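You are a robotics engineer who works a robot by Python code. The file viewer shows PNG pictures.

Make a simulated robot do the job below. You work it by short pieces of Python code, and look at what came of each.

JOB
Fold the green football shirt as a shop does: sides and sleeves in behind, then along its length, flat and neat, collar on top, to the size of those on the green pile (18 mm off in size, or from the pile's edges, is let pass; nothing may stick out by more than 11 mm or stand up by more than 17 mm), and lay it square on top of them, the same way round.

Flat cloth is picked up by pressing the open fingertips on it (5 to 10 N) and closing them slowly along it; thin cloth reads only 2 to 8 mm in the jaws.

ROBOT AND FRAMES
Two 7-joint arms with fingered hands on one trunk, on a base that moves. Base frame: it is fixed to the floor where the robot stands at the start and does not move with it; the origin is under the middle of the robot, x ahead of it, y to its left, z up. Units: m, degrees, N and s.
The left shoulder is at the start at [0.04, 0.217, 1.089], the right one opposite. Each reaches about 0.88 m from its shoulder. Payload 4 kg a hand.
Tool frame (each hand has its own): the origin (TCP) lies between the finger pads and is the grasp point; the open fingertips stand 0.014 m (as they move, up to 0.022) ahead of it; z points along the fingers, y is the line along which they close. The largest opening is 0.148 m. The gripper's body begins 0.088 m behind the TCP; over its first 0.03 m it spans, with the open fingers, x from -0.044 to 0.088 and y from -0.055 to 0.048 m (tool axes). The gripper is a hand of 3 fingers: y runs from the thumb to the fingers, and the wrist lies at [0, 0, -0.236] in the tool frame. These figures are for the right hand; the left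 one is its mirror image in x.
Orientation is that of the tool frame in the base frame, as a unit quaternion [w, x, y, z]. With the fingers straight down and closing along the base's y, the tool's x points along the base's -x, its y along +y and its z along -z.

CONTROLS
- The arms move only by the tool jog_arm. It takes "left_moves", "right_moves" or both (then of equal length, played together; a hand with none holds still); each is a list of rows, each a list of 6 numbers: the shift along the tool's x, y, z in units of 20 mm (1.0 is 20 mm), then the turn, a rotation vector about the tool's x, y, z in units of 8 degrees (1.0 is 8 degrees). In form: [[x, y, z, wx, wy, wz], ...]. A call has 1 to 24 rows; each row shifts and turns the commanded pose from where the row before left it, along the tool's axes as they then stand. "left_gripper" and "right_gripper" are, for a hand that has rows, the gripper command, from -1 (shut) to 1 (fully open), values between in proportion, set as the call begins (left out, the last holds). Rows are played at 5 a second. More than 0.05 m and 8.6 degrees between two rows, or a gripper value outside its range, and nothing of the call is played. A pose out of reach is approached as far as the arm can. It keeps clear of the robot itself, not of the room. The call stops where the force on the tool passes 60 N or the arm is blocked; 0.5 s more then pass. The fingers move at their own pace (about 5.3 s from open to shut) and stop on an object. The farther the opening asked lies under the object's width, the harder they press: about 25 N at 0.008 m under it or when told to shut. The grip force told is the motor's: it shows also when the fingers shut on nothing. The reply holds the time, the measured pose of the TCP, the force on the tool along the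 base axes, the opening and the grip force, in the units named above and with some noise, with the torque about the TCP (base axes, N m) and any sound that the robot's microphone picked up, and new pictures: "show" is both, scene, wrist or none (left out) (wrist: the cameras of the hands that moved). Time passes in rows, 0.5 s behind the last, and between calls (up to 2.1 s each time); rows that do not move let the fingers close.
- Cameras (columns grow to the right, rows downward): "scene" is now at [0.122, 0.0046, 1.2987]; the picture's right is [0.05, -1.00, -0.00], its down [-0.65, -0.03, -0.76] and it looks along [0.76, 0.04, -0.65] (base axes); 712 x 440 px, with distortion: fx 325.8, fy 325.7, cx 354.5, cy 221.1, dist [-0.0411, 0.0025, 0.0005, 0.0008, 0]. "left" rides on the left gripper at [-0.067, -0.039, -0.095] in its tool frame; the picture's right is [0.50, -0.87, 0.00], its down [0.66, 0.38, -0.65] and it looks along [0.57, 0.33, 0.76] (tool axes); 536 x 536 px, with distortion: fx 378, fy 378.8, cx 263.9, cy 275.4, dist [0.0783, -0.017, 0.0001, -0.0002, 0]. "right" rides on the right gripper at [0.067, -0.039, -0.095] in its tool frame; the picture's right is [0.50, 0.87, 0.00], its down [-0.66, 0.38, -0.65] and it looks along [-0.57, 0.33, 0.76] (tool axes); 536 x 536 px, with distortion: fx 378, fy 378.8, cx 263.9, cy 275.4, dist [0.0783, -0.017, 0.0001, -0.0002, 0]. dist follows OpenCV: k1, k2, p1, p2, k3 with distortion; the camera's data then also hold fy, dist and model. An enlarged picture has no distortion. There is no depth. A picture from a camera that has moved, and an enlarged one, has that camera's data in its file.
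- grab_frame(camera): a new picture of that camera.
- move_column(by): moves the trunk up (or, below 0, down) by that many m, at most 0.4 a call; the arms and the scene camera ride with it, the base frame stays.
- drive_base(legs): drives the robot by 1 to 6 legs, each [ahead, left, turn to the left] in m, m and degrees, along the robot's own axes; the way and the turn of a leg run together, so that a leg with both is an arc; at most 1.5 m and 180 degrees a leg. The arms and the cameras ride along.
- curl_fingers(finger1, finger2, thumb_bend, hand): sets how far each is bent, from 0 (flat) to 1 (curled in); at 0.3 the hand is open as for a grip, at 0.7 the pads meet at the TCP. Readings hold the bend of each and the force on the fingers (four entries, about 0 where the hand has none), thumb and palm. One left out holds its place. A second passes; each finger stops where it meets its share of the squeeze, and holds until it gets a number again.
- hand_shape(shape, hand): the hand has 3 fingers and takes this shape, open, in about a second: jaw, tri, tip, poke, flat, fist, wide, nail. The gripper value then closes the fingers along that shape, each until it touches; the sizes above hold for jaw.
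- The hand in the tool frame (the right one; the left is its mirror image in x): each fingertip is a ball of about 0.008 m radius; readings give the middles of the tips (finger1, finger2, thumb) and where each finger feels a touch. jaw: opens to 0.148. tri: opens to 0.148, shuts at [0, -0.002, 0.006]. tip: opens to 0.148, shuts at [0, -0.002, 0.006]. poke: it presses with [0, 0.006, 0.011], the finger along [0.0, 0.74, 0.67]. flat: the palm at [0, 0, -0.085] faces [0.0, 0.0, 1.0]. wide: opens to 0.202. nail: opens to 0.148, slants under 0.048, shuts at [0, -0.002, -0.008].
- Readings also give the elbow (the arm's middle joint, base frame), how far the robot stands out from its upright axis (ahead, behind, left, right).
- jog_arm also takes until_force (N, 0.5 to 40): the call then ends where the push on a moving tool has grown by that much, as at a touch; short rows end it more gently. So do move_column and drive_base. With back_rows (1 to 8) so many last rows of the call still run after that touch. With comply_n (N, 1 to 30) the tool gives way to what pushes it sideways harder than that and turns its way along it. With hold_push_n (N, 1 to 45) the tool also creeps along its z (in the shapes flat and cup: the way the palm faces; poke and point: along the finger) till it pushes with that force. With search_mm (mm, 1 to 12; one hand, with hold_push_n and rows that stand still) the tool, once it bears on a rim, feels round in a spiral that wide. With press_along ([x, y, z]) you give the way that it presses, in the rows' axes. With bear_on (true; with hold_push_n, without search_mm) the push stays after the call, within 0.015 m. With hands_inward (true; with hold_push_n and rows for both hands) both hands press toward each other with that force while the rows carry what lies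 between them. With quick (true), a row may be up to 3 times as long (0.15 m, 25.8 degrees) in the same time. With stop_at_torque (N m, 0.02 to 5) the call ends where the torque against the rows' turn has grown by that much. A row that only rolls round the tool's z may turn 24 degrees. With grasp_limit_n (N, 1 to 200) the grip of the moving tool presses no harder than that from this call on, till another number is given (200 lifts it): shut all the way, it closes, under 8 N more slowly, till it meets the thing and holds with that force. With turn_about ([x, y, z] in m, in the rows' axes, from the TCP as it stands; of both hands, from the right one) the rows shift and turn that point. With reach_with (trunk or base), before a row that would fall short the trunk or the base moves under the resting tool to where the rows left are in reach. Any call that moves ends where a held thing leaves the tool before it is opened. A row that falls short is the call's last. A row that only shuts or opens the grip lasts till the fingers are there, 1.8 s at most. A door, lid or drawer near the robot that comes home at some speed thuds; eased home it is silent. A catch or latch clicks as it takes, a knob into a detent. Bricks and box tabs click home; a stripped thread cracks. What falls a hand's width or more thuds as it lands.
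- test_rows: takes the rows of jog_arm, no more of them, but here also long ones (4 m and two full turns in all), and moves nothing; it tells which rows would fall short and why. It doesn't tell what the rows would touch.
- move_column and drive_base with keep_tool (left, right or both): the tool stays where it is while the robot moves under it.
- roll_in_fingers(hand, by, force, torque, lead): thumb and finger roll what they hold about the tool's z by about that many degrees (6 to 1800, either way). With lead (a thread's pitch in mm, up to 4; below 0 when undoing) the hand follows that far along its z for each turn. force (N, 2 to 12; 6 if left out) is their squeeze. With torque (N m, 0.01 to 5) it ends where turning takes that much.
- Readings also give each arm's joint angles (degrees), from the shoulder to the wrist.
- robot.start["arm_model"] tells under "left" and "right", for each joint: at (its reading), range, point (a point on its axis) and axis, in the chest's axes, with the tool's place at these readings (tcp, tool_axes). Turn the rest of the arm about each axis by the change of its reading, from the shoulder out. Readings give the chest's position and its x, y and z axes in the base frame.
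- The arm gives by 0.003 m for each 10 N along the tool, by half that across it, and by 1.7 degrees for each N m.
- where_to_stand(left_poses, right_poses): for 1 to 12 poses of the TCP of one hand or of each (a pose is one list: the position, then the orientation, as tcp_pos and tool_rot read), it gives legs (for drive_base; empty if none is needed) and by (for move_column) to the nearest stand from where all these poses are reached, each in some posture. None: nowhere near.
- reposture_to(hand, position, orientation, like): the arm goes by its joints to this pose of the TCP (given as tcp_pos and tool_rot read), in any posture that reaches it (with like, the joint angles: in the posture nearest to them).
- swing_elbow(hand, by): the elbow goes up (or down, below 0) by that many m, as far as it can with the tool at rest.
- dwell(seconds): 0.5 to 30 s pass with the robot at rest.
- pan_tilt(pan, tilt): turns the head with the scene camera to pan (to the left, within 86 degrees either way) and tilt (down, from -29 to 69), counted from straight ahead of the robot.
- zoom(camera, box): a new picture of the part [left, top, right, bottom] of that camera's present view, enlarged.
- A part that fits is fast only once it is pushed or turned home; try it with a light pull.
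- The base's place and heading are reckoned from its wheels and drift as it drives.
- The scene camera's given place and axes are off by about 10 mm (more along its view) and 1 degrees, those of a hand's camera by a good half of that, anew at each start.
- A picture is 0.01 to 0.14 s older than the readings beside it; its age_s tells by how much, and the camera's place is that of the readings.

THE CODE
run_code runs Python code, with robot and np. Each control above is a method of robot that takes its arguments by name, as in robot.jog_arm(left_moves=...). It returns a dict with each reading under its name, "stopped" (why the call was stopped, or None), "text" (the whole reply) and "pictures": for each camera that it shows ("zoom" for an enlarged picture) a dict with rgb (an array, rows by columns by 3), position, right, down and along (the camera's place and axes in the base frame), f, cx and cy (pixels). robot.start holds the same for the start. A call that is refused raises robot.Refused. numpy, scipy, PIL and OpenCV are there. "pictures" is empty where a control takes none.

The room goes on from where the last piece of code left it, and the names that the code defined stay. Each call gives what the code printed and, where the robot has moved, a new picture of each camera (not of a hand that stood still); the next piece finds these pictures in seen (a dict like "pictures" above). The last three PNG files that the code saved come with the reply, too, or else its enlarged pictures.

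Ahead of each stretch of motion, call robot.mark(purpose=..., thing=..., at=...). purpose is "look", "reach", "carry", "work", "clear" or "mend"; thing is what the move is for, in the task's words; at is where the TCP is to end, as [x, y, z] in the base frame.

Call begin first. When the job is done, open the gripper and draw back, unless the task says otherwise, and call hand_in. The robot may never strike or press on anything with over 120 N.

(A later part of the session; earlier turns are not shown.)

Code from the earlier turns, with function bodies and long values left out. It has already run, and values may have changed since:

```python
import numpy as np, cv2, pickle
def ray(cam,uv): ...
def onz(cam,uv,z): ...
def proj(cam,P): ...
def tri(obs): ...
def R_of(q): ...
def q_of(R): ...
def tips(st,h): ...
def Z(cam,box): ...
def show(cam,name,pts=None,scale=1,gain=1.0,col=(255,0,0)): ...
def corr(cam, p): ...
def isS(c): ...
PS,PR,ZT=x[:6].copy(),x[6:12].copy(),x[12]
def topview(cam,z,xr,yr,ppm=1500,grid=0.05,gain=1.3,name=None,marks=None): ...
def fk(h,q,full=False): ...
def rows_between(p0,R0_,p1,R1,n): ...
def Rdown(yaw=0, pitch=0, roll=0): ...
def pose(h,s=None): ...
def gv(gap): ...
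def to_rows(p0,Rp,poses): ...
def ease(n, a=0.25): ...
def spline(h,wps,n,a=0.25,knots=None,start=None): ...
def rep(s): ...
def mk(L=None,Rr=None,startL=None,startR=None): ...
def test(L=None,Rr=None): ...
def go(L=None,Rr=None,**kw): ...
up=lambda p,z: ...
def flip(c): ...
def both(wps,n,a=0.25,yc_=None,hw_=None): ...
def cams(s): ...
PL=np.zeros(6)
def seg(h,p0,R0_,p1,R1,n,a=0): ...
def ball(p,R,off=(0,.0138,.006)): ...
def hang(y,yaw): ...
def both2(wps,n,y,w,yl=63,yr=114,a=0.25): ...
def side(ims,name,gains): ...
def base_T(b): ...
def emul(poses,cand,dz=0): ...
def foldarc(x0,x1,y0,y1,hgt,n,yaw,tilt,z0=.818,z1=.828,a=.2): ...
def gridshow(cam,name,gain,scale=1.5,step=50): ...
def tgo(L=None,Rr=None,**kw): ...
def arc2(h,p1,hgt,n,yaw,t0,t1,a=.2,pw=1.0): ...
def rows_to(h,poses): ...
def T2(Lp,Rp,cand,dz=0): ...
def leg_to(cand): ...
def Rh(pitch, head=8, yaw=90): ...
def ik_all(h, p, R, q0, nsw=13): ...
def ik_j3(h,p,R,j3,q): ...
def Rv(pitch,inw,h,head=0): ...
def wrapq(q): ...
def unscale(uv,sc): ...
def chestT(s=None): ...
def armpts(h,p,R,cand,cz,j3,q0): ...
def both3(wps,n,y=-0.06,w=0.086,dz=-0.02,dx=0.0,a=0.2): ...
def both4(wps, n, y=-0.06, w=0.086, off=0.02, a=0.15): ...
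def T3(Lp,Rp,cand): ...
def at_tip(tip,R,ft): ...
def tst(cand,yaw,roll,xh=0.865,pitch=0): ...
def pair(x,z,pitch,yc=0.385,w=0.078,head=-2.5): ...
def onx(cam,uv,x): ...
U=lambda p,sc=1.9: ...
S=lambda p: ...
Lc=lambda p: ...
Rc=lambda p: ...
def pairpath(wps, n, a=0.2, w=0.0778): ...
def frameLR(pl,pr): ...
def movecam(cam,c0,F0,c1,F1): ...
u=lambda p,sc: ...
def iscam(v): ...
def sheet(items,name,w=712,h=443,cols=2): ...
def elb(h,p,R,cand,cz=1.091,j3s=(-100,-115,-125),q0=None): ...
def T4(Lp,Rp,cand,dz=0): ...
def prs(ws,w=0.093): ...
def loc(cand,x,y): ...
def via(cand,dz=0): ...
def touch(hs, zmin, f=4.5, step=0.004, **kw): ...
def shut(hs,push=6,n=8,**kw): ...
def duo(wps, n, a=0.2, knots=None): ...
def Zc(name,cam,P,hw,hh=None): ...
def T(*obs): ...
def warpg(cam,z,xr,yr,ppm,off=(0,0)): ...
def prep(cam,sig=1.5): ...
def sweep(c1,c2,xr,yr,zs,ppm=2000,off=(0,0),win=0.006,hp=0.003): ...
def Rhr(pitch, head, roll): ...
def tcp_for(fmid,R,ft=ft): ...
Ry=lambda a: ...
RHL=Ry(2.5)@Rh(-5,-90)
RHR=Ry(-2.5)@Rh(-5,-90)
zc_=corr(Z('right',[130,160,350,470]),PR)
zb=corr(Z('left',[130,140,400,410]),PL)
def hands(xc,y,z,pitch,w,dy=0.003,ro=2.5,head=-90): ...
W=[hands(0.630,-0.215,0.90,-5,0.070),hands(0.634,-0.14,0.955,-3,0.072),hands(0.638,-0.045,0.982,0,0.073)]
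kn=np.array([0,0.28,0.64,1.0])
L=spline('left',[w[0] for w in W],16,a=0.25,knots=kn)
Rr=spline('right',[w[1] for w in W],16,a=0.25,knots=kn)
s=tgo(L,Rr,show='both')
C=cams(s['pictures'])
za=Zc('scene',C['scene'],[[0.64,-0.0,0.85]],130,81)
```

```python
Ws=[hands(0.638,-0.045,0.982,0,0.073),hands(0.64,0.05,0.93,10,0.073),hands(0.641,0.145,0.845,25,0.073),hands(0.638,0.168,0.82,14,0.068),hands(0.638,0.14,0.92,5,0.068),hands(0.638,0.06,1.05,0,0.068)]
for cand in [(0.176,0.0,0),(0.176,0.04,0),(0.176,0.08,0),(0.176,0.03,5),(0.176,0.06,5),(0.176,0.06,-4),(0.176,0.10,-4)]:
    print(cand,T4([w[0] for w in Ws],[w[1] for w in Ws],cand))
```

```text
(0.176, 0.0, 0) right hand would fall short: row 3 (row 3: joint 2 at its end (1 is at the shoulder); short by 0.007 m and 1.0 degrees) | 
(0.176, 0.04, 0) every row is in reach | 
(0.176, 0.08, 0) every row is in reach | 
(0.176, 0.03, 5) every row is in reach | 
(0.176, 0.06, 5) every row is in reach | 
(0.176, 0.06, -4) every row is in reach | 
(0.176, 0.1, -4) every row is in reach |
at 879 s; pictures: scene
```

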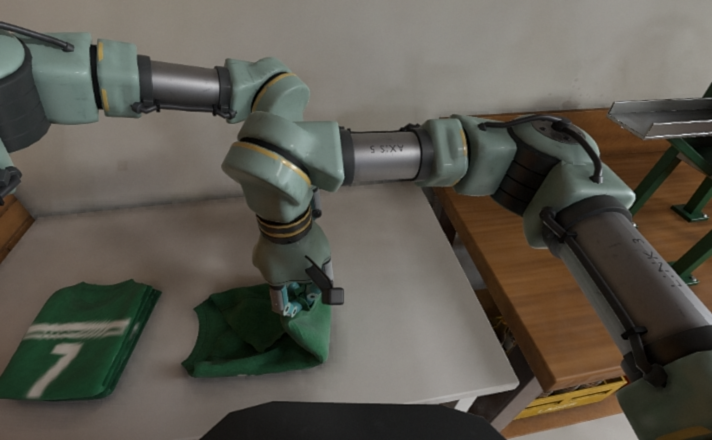

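```python
for cand in [(0.18,0.085,14),(0.18,0.06,12),(0.18,0.05,10),(0.18,0.04,7)]:
    print(cand,T4([w[0] for w in Ws],[w[1] for w in Ws],cand))
    for i in (0,2,3,5):
        print('  ',i,'L',elb('left',*Ws[i][0],cand,cz=1.175,j3s=(-115,)),'R',elb('right',*Ws[i][1],cand,cz=1.175,j3s=(-90,)))
```

```text
(0.18, 0.085, 14) left hand would fall short: row 1, 2 (row 1: joint 2 at its end (1 is at the shoulder); short by 0.053 m and 4.0 degrees) | 
   0 L [(-115, np.float64(0.042), [0.48, 0.11, 1.2], [98.0, -41.0, -115.0, 11.0, -93.0, 110.0, -88.0])] R [(-90, np.float64(0.0), [0.57, -0.33, 1.21], [98.0, 54.0, -90.0, 138.0, -121.0, 111.0, 153.0])]
   2 L [(-115, np.float64(0.0), [0.52, 0.4, 1.16], [89.0, 6.0, -115.0, 66.0, -72.0, 63.0, -75.0])] R [(-90, np.float64(0.0), [0.61, -0.03, 1.06], [72.0, 5.0, -90.0, 97.0, -169.0, 155.0, 132.0])]
   3 L [(-115, np.float64(0.0), [0.52, 0.39, 1.16], [88.0, 5.0, -115.0, 67.0, -87.0, 69.0, -68.0])] R [(-90, np.float64(0.0), [0.61, -0.05, 1.05], [70.0, 8.0, -90.0, 100.0, -156.0, 132.0, 148.0])]
   5 L [(-115, np.float64(0.0), [0.5, 0.24, 1.3], [114.0, -18.0, -115.0, 49.0, -81.0, 102.0, -77.0])] R [(-90, np.float64(0.0), [0.61, -0.22, 1.28], [108.0, 34.0, -90.0, 126.0, -109.0, 110.0, 160.0])]
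(0.18, 0.06, 12) left hand would fall short: row 1 (row 1: joint 2 at its end (1 is at the shoulder); short by 0.019 m and 1.0 degrees) | 
   0 L [(-115, np.float64(0.0), [0.51, 0.13, 1.23], [102.0, -31.0, -115.0, 30.0, -89.0, 104.0, -78.0])] R [(-90, np.float64(0.0), [0.58, -0.33, 1.21], [97.0, 46.0, -90.0, 135.0, -120.0, 110.0, 155.0])]
   2 L [(-115, np.float64(0.0), [0.52, 0.4, 1.16], [90.0, 12.0, -115.0, 70.0, -73.0, 62.0, -75.0])] R [(-90, np.float64(0.0), [0.59, -0.04, 1.07], [72.0, -1.0, -90.0, 90.0, -170.0, 155.0, 129.0])]
   3 L [(-115, np.float64(0.0), [0.52, 0.39, 1.16], [89.0, 11.0, -115.0, 71.0, -88.0, 68.0, -68.0])] R [(-90, np.float64(0.0), [0.6, -0.05, 1.06], [71.0, 2.0, -90.0, 93.0, -157.0, 132.0, 145.0])]
   5 L [(-115, np.float64(0.0), [0.51, 0.25, 1.31], [114.0, -11.0, -115.0, 57.0, -82.0, 99.0, -73.0])] R [(-90, np.float64(0.0), [0.61, -0.22, 1.28], [108.0, 28.0, -90.0, 121.0, -109.0, 109.0, 160.0])]
(0.18, 0.05, 10) every row is in reach | 
   0 L [(-115, np.float64(0.0), [0.52, 0.15, 1.24], [104.0, -25.0, -115.0, 40.0, -86.0, 100.0, -72.0])] R [(-90, np.float64(0.0), [0.58, -0.33, 1.21], [97.0, 42.0, -90.0, 133.0, -120.0, 110.0, 155.0])]
   2 L [(-115, np.float64(0.0), [0.52, 0.41, 1.17], [90.0, 16.0, -115.0, 73.0, -74.0, 61.0, -74.0])] R [(-90, np.float64(0.0), [0.58, -0.04, 1.07], [72.0, -5.0, -90.0, 86.0, -171.0, 155.0, 126.0])]
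   3 L [(-115, np.float64(0.0), [0.52, 0.4, 1.16], [89.0, 15.0, -115.0, 74.0, -88.0, 68.0, -67.0])] R [(-90, np.float64(0.0), [0.59, -0.06, 1.06], [71.0, -2.0, -90.0, 89.0, -157.0, 132.0, 143.0])]
   5 L [(-115, np.float64(0.0), [0.52, 0.26, 1.32], [115.0, -7.0, -115.0, 62.0, -82.0, 98.0, -71.0])] R [(-90, np.float64(0.0), [0.6, -0.22, 1.28], [108.0, 24.0, -90.0, 118.0, -109.0, 108.0, 160.0])]
(0.18, 0.04, 7) every row is in reach | 
   0 L [(-115, np.float64(0.0), [0.54, 0.16, 1.26], [106.0, -18.0, -115.0, 49.0, -86.0, 96.0, -66.0])] R [(-90, np.float64(0.0), [0.57, -0.33, 1.22], [97.0, 37.0, -90.0, 130.0, -120.0, 110.0, 155.0])]
   2 L [(-115, np.float64(0.0), [0.52, 0.41, 1.17], [90.0, 22.0, -115.0, 77.0, -75.0, 60.0, -72.0])] R [(-90, np.float64(0.0), [0.57, -0.04, 1.07], [72.0, -10.0, -90.0, 81.0, -173.0, 155.0, 123.0])]
   3 L [(-115, np.float64(0.0), [0.53, 0.4, 1.16], [89.0, 20.0, -115.0, 78.0, -90.0, 67.0, -65.0])] R [(-90, np.float64(0.0), [0.57, -0.06, 1.06], [70.0, -7.0, -90.0, 85.0, -158.0, 132.0, 140.0])]
   5 L [(-115, np.float64(0.0), [0.53, 0.27, 1.32], [115.0, -1.0, -115.0, 67.0, -83.0, 97.0, -67.0])] R [(-90, np.float64(0.0), [0.59, -0.22, 1.28], [108.0, 19.0, -90.0, 115.0, -109.0, 108.0, 158.0])]
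at 879 s; pictures: scene
```

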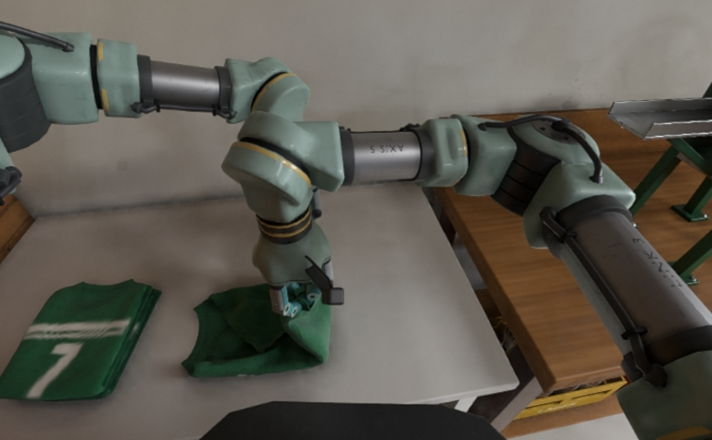

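```python
cand=(0.174,0.058,3)
print(T4([w[0] for w in Ws],[w[1] for w in Ws],cand))
leg=leg_to(cand);print(leg)
s=rep(robot.drive_base(legs=[leg],keep_tool='both'))
C=cams(s['pictures'])
za=Zc('scene',C['scene'],[[0.64,0.2,0.82]],190,118);show(za,'a.png',scale=1.5,gain=2.6)
topview(za,0.812,(0.48,0.80),(-0.14,0.52),ppm=1700,grid=0.02,gain=2.8,name='c.png')
```

```text
every row is in reach | 
[-0.008454409702219242, 0.12686362535710785, 12.0]
t 882.2 stopped None base [0.1769, 0.0626, 3.5] chest z 1.1728
left [0.7099, -0.033, 0.9818] z [-0.05  0.   -1.  ] y [-0.01  1.    0.  ] F [-1.3, -0.8, 0.7] gap 0.0024 gf 25.3 ff [0.1, 0.0, 0.0, 0.0, 0.0, 0.0] q [106.4, -13.4, -113.0, 54.6, -87.9, 95.7, -60.2] elb [0.548, 0.189, 1.261]
right [0.5658, -0.0401, 0.9821] z [ 0.04  0.01 -1.  ] y [-0.01  1.    0.01] F [3.1, 0.9, 0.6] gap 0.0024 gf 24.8 ff [0.0, 0.0, 0.1, 0.0, 0.0, 0.1] q [91.7, 35.0, -82.1, 128.6, -126.0, 118.4, 146.4] elb [0.556, -0.318, 1.187]
at 882 s; pictures: scene, right, left, a.png, c.png
```

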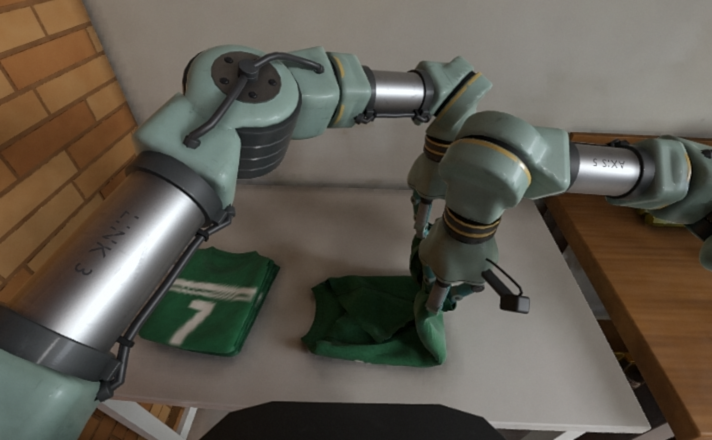

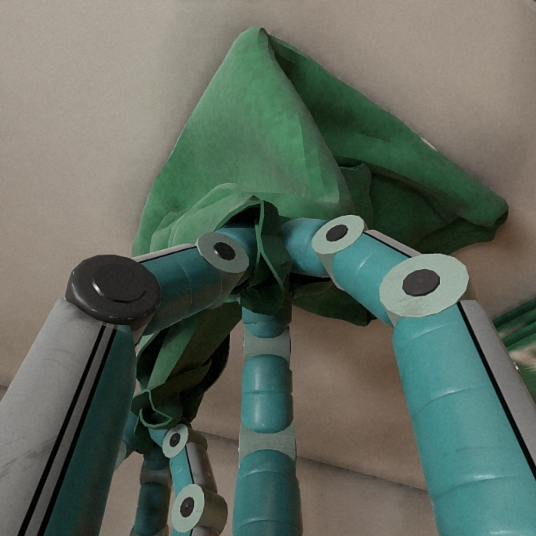

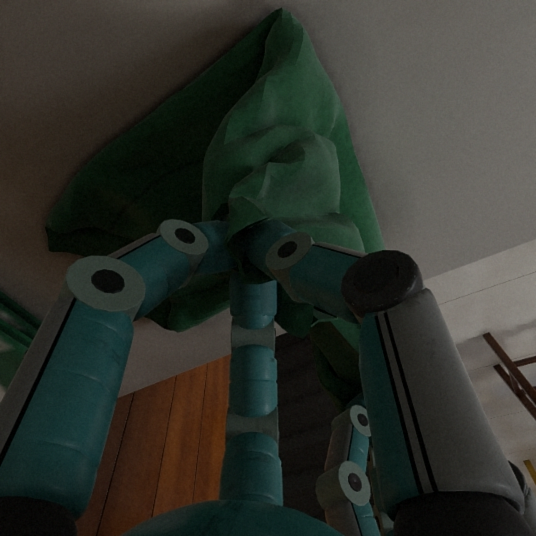

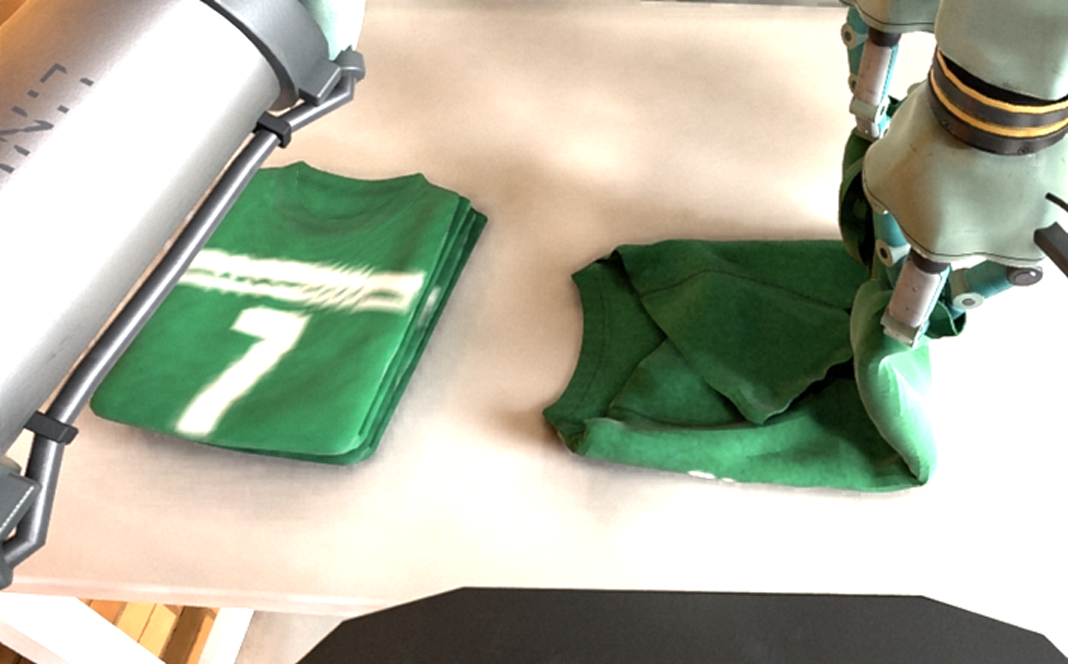

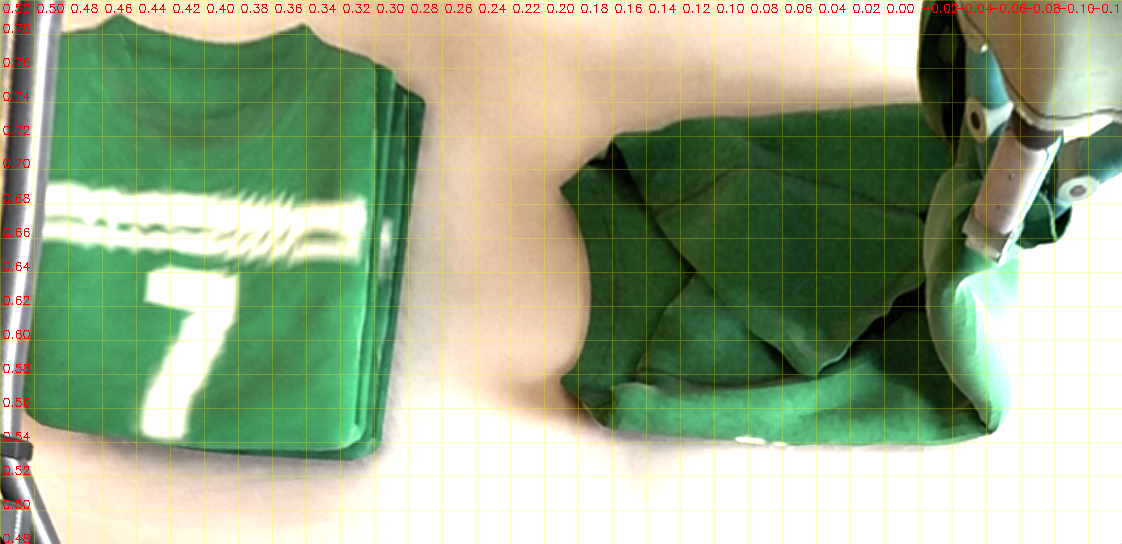

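```python
W=[hands(0.638,0.028,0.966,8,0.073),hands(0.639,0.088,0.918,16,0.073),hands(0.640,0.126,0.862,23,0.073)]
kn=np.array([0,0.32,0.68,1.0])
L=spline('left',[w[0] for w in W],14,a=0.25,knots=kn);Rr=spline('right',[w[1] for w in W],14,a=0.25,knots=kn)
s=tgo(L,Rr,show='both');C=cams(s['pictures'])
show(C['left'],'b.png',scale=1.6,gain=5);show(C['right'],'c.png',scale=1.6,gain=2.6)
za=Zc('scene',C['scene'],[[0.63,0.06,0.82]],96,60);show(za,'a.png',scale=1.5,gain=2.8)
```

```text
t 885.7 stopped None base [0.1769, 0.0625, 3.5] chest z 1.1728
left [0.7124, 0.1308, 0.8616] z [-0.04 -0.39 -0.92] y [-0.02  0.92 -0.39] F [-0.3, -2.1, 0.4] gap 0.0024 gf 25.0 ff [0.0, 0.0, 0.0, 0.0, 0.1, 0.1] q [89.2, 24.3, -106.3, 83.3, -89.2, 66.1, -59.7] elb [0.541, 0.425, 1.16]
right [0.5676, 0.1242, 0.862] z [ 0.04 -0.39 -0.92] y [ 0.02  0.92 -0.39] F [2.9, 0.7, 0.6] gap 0.0022 gf 24.9 ff [0.0, 0.0, 0.0, 0.0, 0.1, 0.1] q [86.9, -7.4, -103.8, 91.1, -134.3, 124.0, 149.7] elb [0.582, -0.055, 1.147]
at 886 s; pictures: scene, right, left, b.png, c.png, a.png
```

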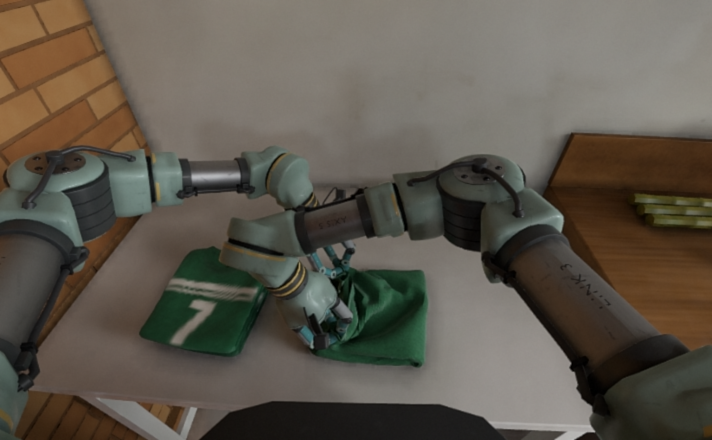

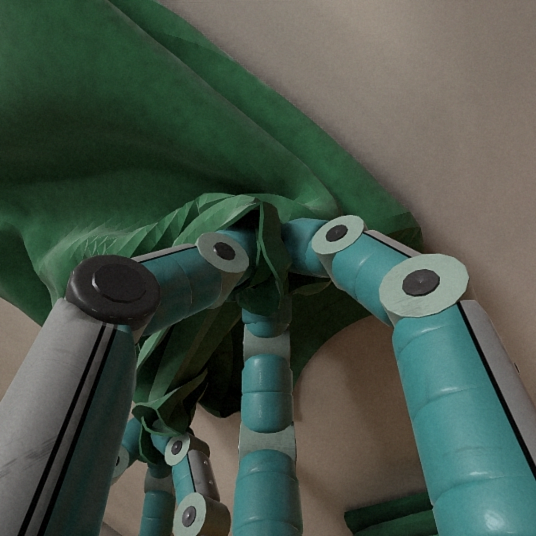

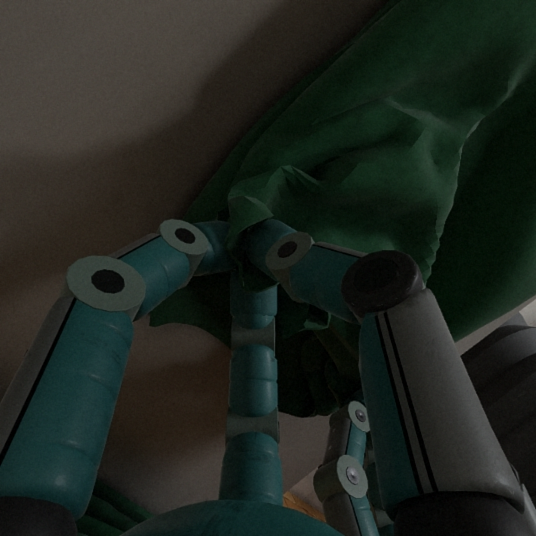

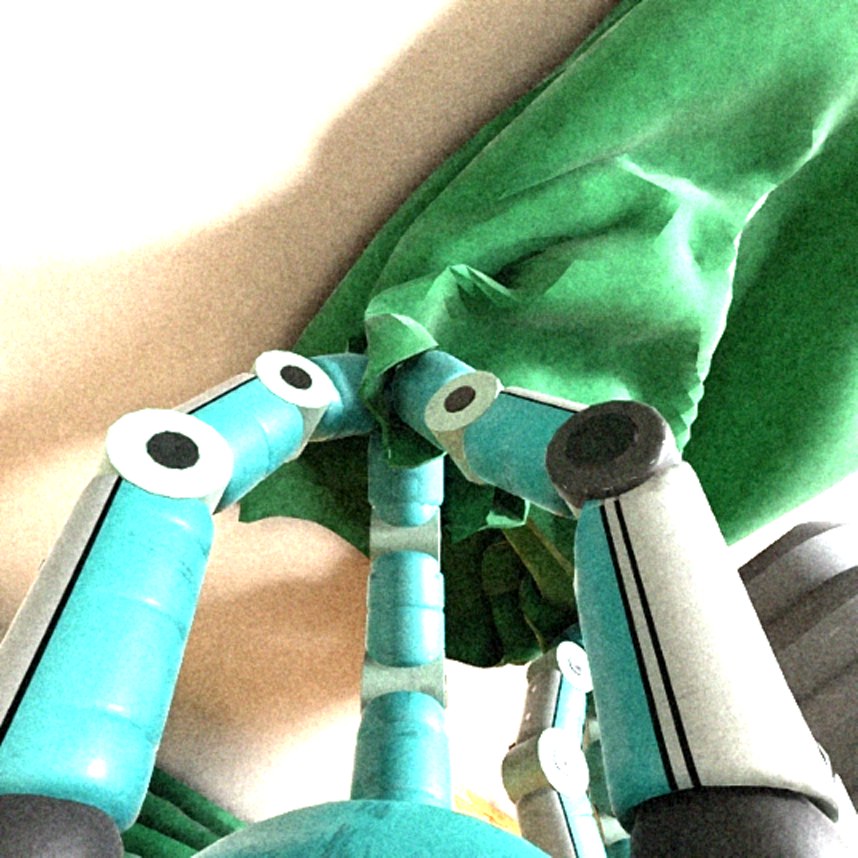

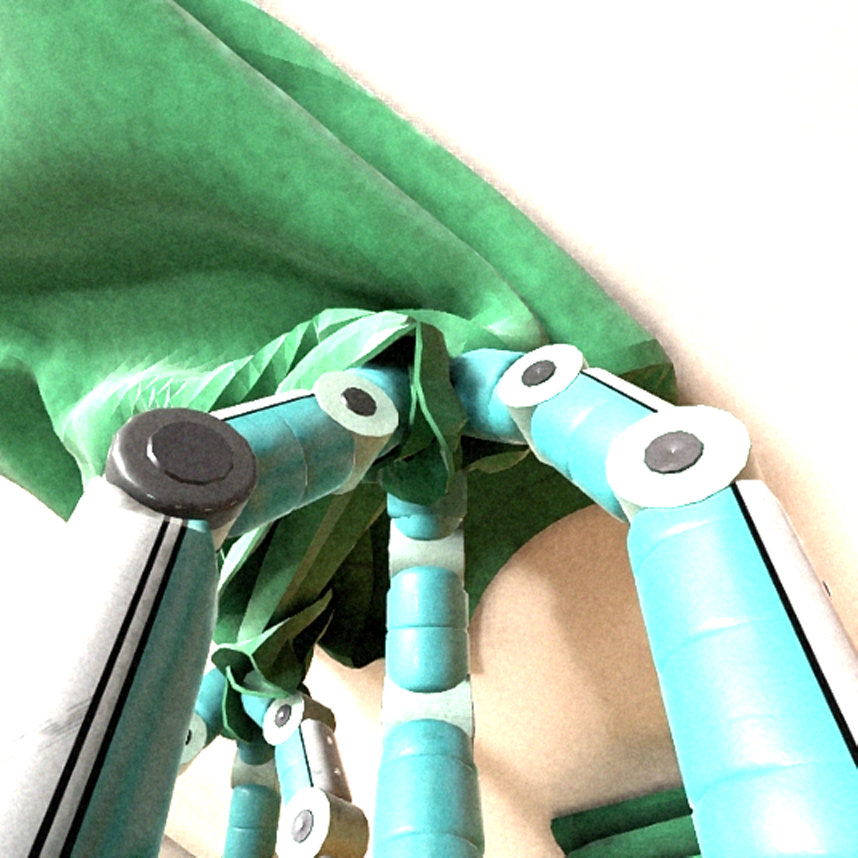

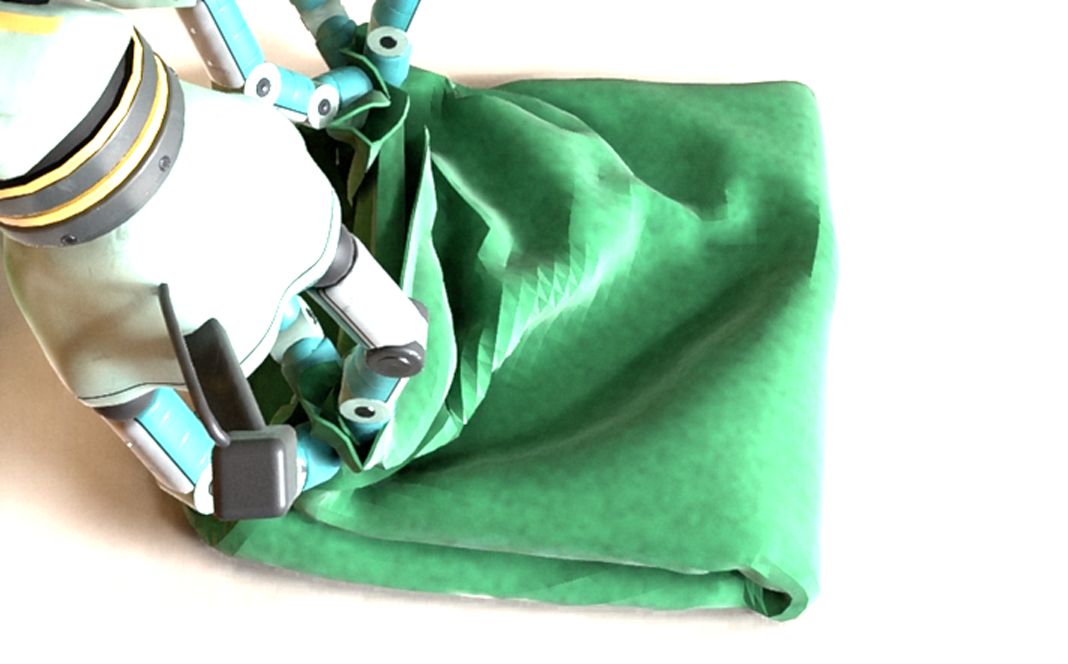

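```python
topview(za,0.818,(0.50,0.78),(-0.10,0.22),ppm=3000,grid=0.02,gain=2.8,name='a.png')
print(C['scene']['position'])
```

```text
[0.2874 0.0674 1.3815]
at 886 s; pictures: a.png
```

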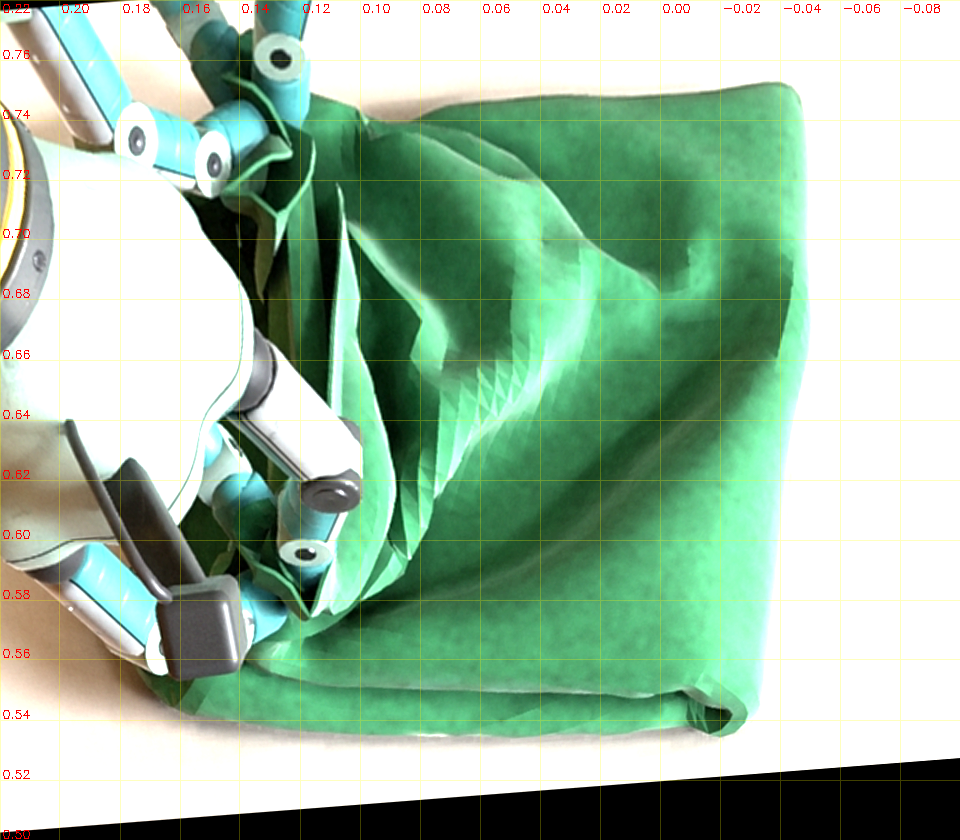

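```python
robot.mark(purpose='mend',thing='length fold: let it run back 2 cm',at=[0.71,0.12,0.86])
W=[hands(0.639,0.075,0.928,15,0.073),hands(0.638,0.005,0.995,6,0.073,dy=0.004),hands(0.638,-0.045,1.014,0,0.073,dy=0.006),hands(0.638,-0.085,0.985,-4,0.073,dy=0.010)]
kn=np.array([0,0.28,0.62,0.82,1.0])
L=spline('left',[w[0] for w in W],18,a=0.2,knots=kn);Rr=spline('right',[w[1] for w in W],18,a=0.2,knots=kn)
s=tgo(L,Rr,show='both');C=cams(s['pictures'])
show(C['left'],'b.png',scale=1.6,gain=5);show(C['right'],'c.png',scale=1.6,gain=2.6)
za=Zc('scene',C['scene'],[[0.63,0.03,0.85]],96,60);show(za,'a.png',scale=1.5,gain=2.8,pts=[[0.54,y,0.81] for y in (-0.08,-0.05,0.0,0.1,0.16)])
```

```text
NOT MOVED: left hand would fall short: row 17 (row 17: joint 2 at its end (1 is at the shoulder); short by 0.007 m and 1.0 degrees; no clear posture reaches the last pose from here; it does with the base 0.0 m ahead and -0.1 to the left; it does with the tool turned by [-11.0, -11.0, 0.0] degrees about the base axes; with reach_with the robot looks for a place from which the rows are in reach)
left fingertips at the last pose, as now bent (base frame): [[0.719, -0.069, 0.978], [0.702, -0.072, 0.982], [0.712, -0.082, 0.978]]
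right fingertips at the last pose, as now bent (base frame): [[0.557, -0.088, 0.98], [0.575, -0.089, 0.982], [0.564, -0.102, 0.979]]
Traceback (most recent call last):
  File "code329", line 5, in <module>
    s=tgo(L,Rr,show='both');C=cams(s['pictures'])
  File "code65", line 5, in tgo
    print('NOT MOVED:',t);raise RuntimeError('out of reach')
                          ^^^^^^^^^^^^^^^^^^^^^^^^^^^^^^^^^^
RuntimeError: out of reach
at 886 s; pictures: scene
```

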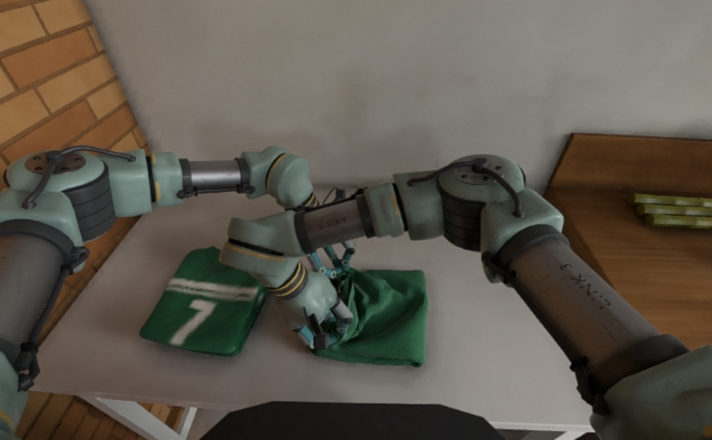

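```python
W=[hands(0.639,0.075,0.928,15,0.073),hands(0.638,0.005,0.995,8,0.073,dy=0.005),hands(0.638,-0.045,1.014,5,0.072,dy=0.009),hands(0.637,-0.08,0.985,4,0.072,dy=0.014)]
L=spline('left',[w[0] for w in W],18,a=0.2,knots=kn);Rr=spline('right',[w[1] for w in W],18,a=0.2,knots=kn)
s=tgo(L,Rr,show='both');C=cams(s['pictures'])
show(C['left'],'b.png',scale=1.6,gain=5);show(C['right'],'c.png',scale=1.6,gain=2.6)
za=Zc('scene',C['scene'],[[0.63,0.03,0.85]],96,60);show(za,'a.png',scale=1.5,gain=2.8,pts=[[0.54,y,0.81] for y in (-0.08,-0.05,0.0,0.1,0.16)])
```

```text
t 889.9 stopped None base [0.1769, 0.0625, 3.5] chest z 1.1728
left [0.7095, -0.0687, 0.9849] z [-0.04 -0.07 -1.  ] y [-0.01  1.   -0.07] F [-1.3, -1.4, 0.9] gap 0.0024 gf 25.5 ff [0.0, 0.0, 0.0, 0.0, 0.1, 0.1] q [104.9, -16.6, -110.6, 49.4, -87.3, 95.0, -61.1] elb [0.544, 0.169, 1.251]
right [0.5645, -0.0954, 0.9849] z [ 0.04 -0.07 -1.  ] y [ 0.01  1.   -0.07] F [3.4, 1.3, 0.8] gap 0.0022 gf 24.7 ff [0.0, 0.1, 0.0, 0.1, 0.1, 0.0] q [95.3, 41.8, -85.9, 130.9, -125.6, 120.5, 141.7] elb [0.533, -0.355, 1.203]
at 890 s; pictures: scene, right, left, b.png, c.png, a.png
```

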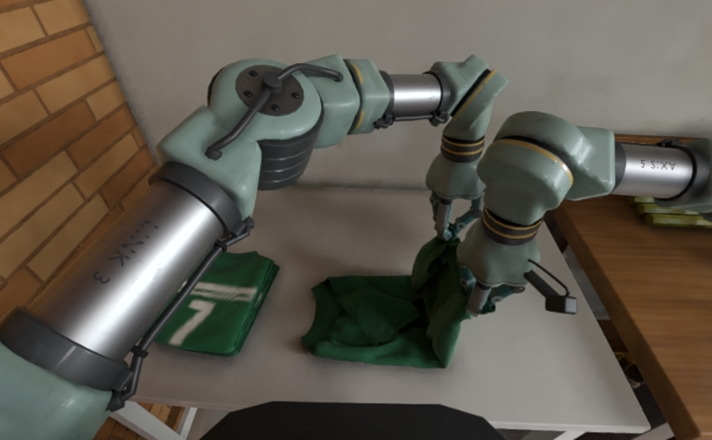

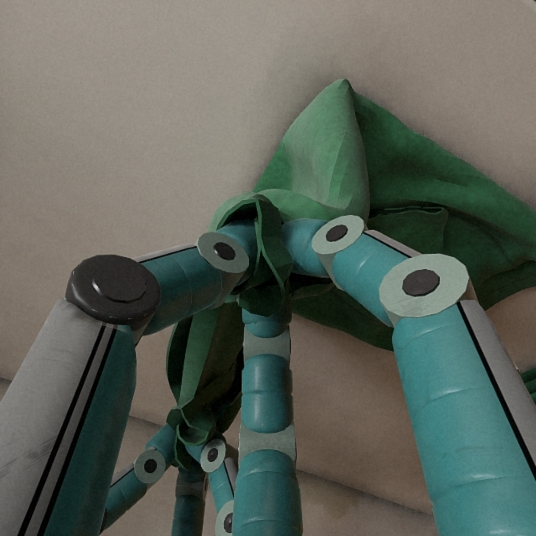

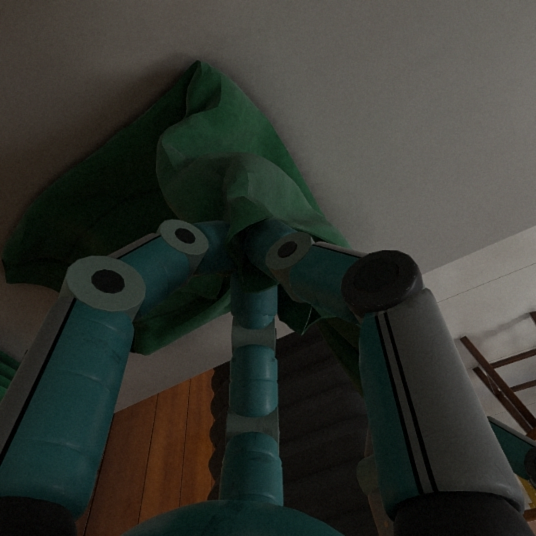

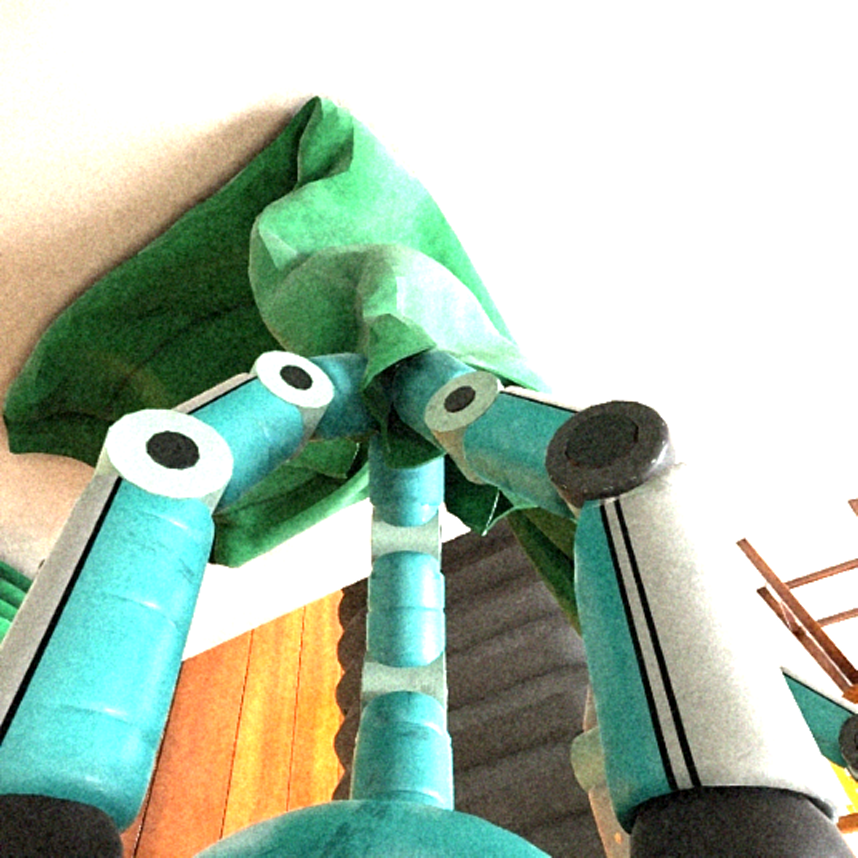

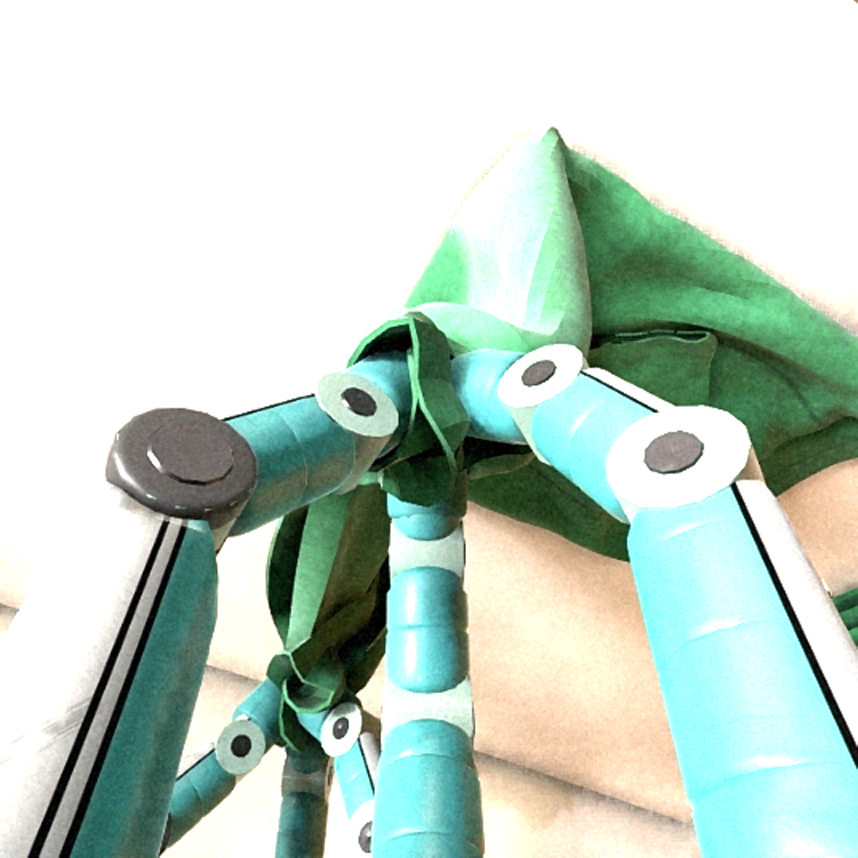

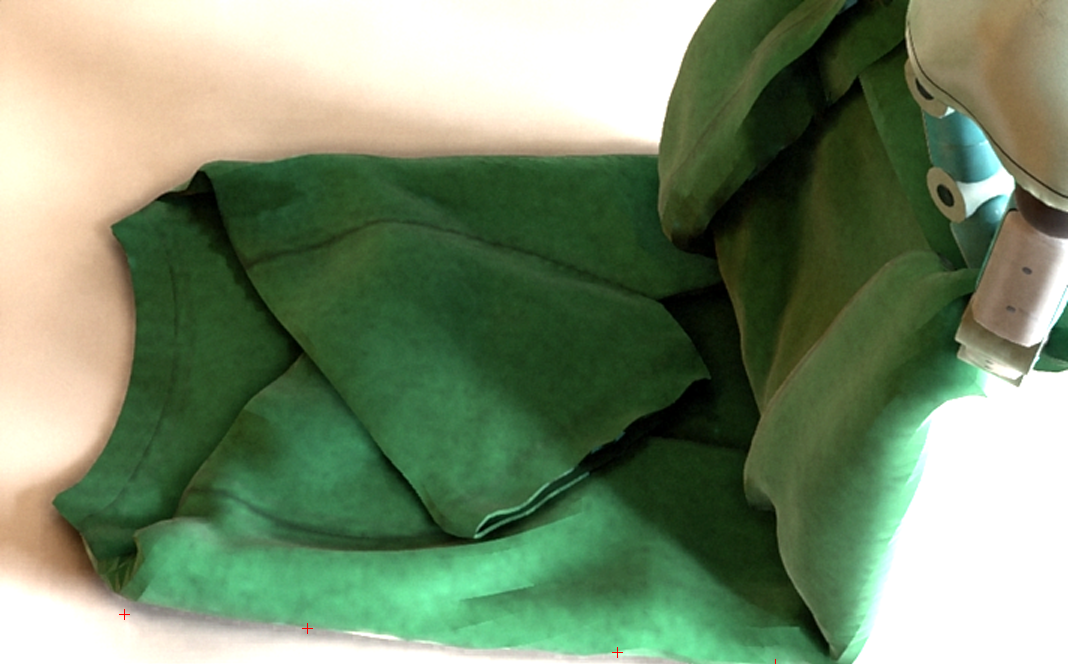

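```python
robot.mark(purpose='work',thing='shirt: fold the hem up to the shoulders',at=[0.71,0.15,0.85])
W=[hands(0.637,-0.022,0.990,8,0.072,dy=0.015),hands(0.638,0.045,0.928,15,0.072,dy=0.015),hands(0.639,0.112,0.862,23,0.072,dy=0.015)]
kn=np.array([0,0.26,0.63,1.0])
L=spline('left',[w[0] for w in W],16,a=0.25,knots=kn);Rr=spline('right',[w[1] for w in W],16,a=0.25,knots=kn)
s=tgo(L,Rr,show='both');C=cams(s['pictures'])
show(C['left'],'b.png',scale=1.6,gain=5)
za=Zc('scene',C['scene'],[[0.63,0.06,0.82]],96,60);show(za,'a.png',scale=1.5,gain=2.8)
topview(za,0.818,(0.50,0.78),(-0.10,0.22),ppm=3000,grid=0.02,gain=2.8,name='c.png')
```

```text
t 893.8 stopped None base [0.1769, 0.0625, 3.5] chest z 1.1728
left [0.711, 0.1289, 0.8608] z [-0.04 -0.39 -0.92] y [-0.01  0.92 -0.39] F [-0.5, -2.8, 0.2] gap 0.0024 gf 24.9 ff [0.1, 0.0, 0.0, 0.1, 0.0, 0.0] q [88.9, 24.1, -105.9, 83.3, -89.8, 66.6, -59.7] elb [0.541, 0.424, 1.159]
right [0.5677, 0.0981, 0.8629] z [ 0.04 -0.39 -0.92] y [ 0.02  0.92 -0.39] F [3.2, 1.1, 1.3] gap 0.0022 gf 24.8 ff [0.0, 0.0, 0.0, 0.0, 0.0, 0.0] q [86.8, -3.3, -103.5, 96.2, -135.5, 124.6, 150.7] elb [0.588, -0.081, 1.147]
at 894 s; pictures: scene, right, left, b.png, a.png, c.png
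```

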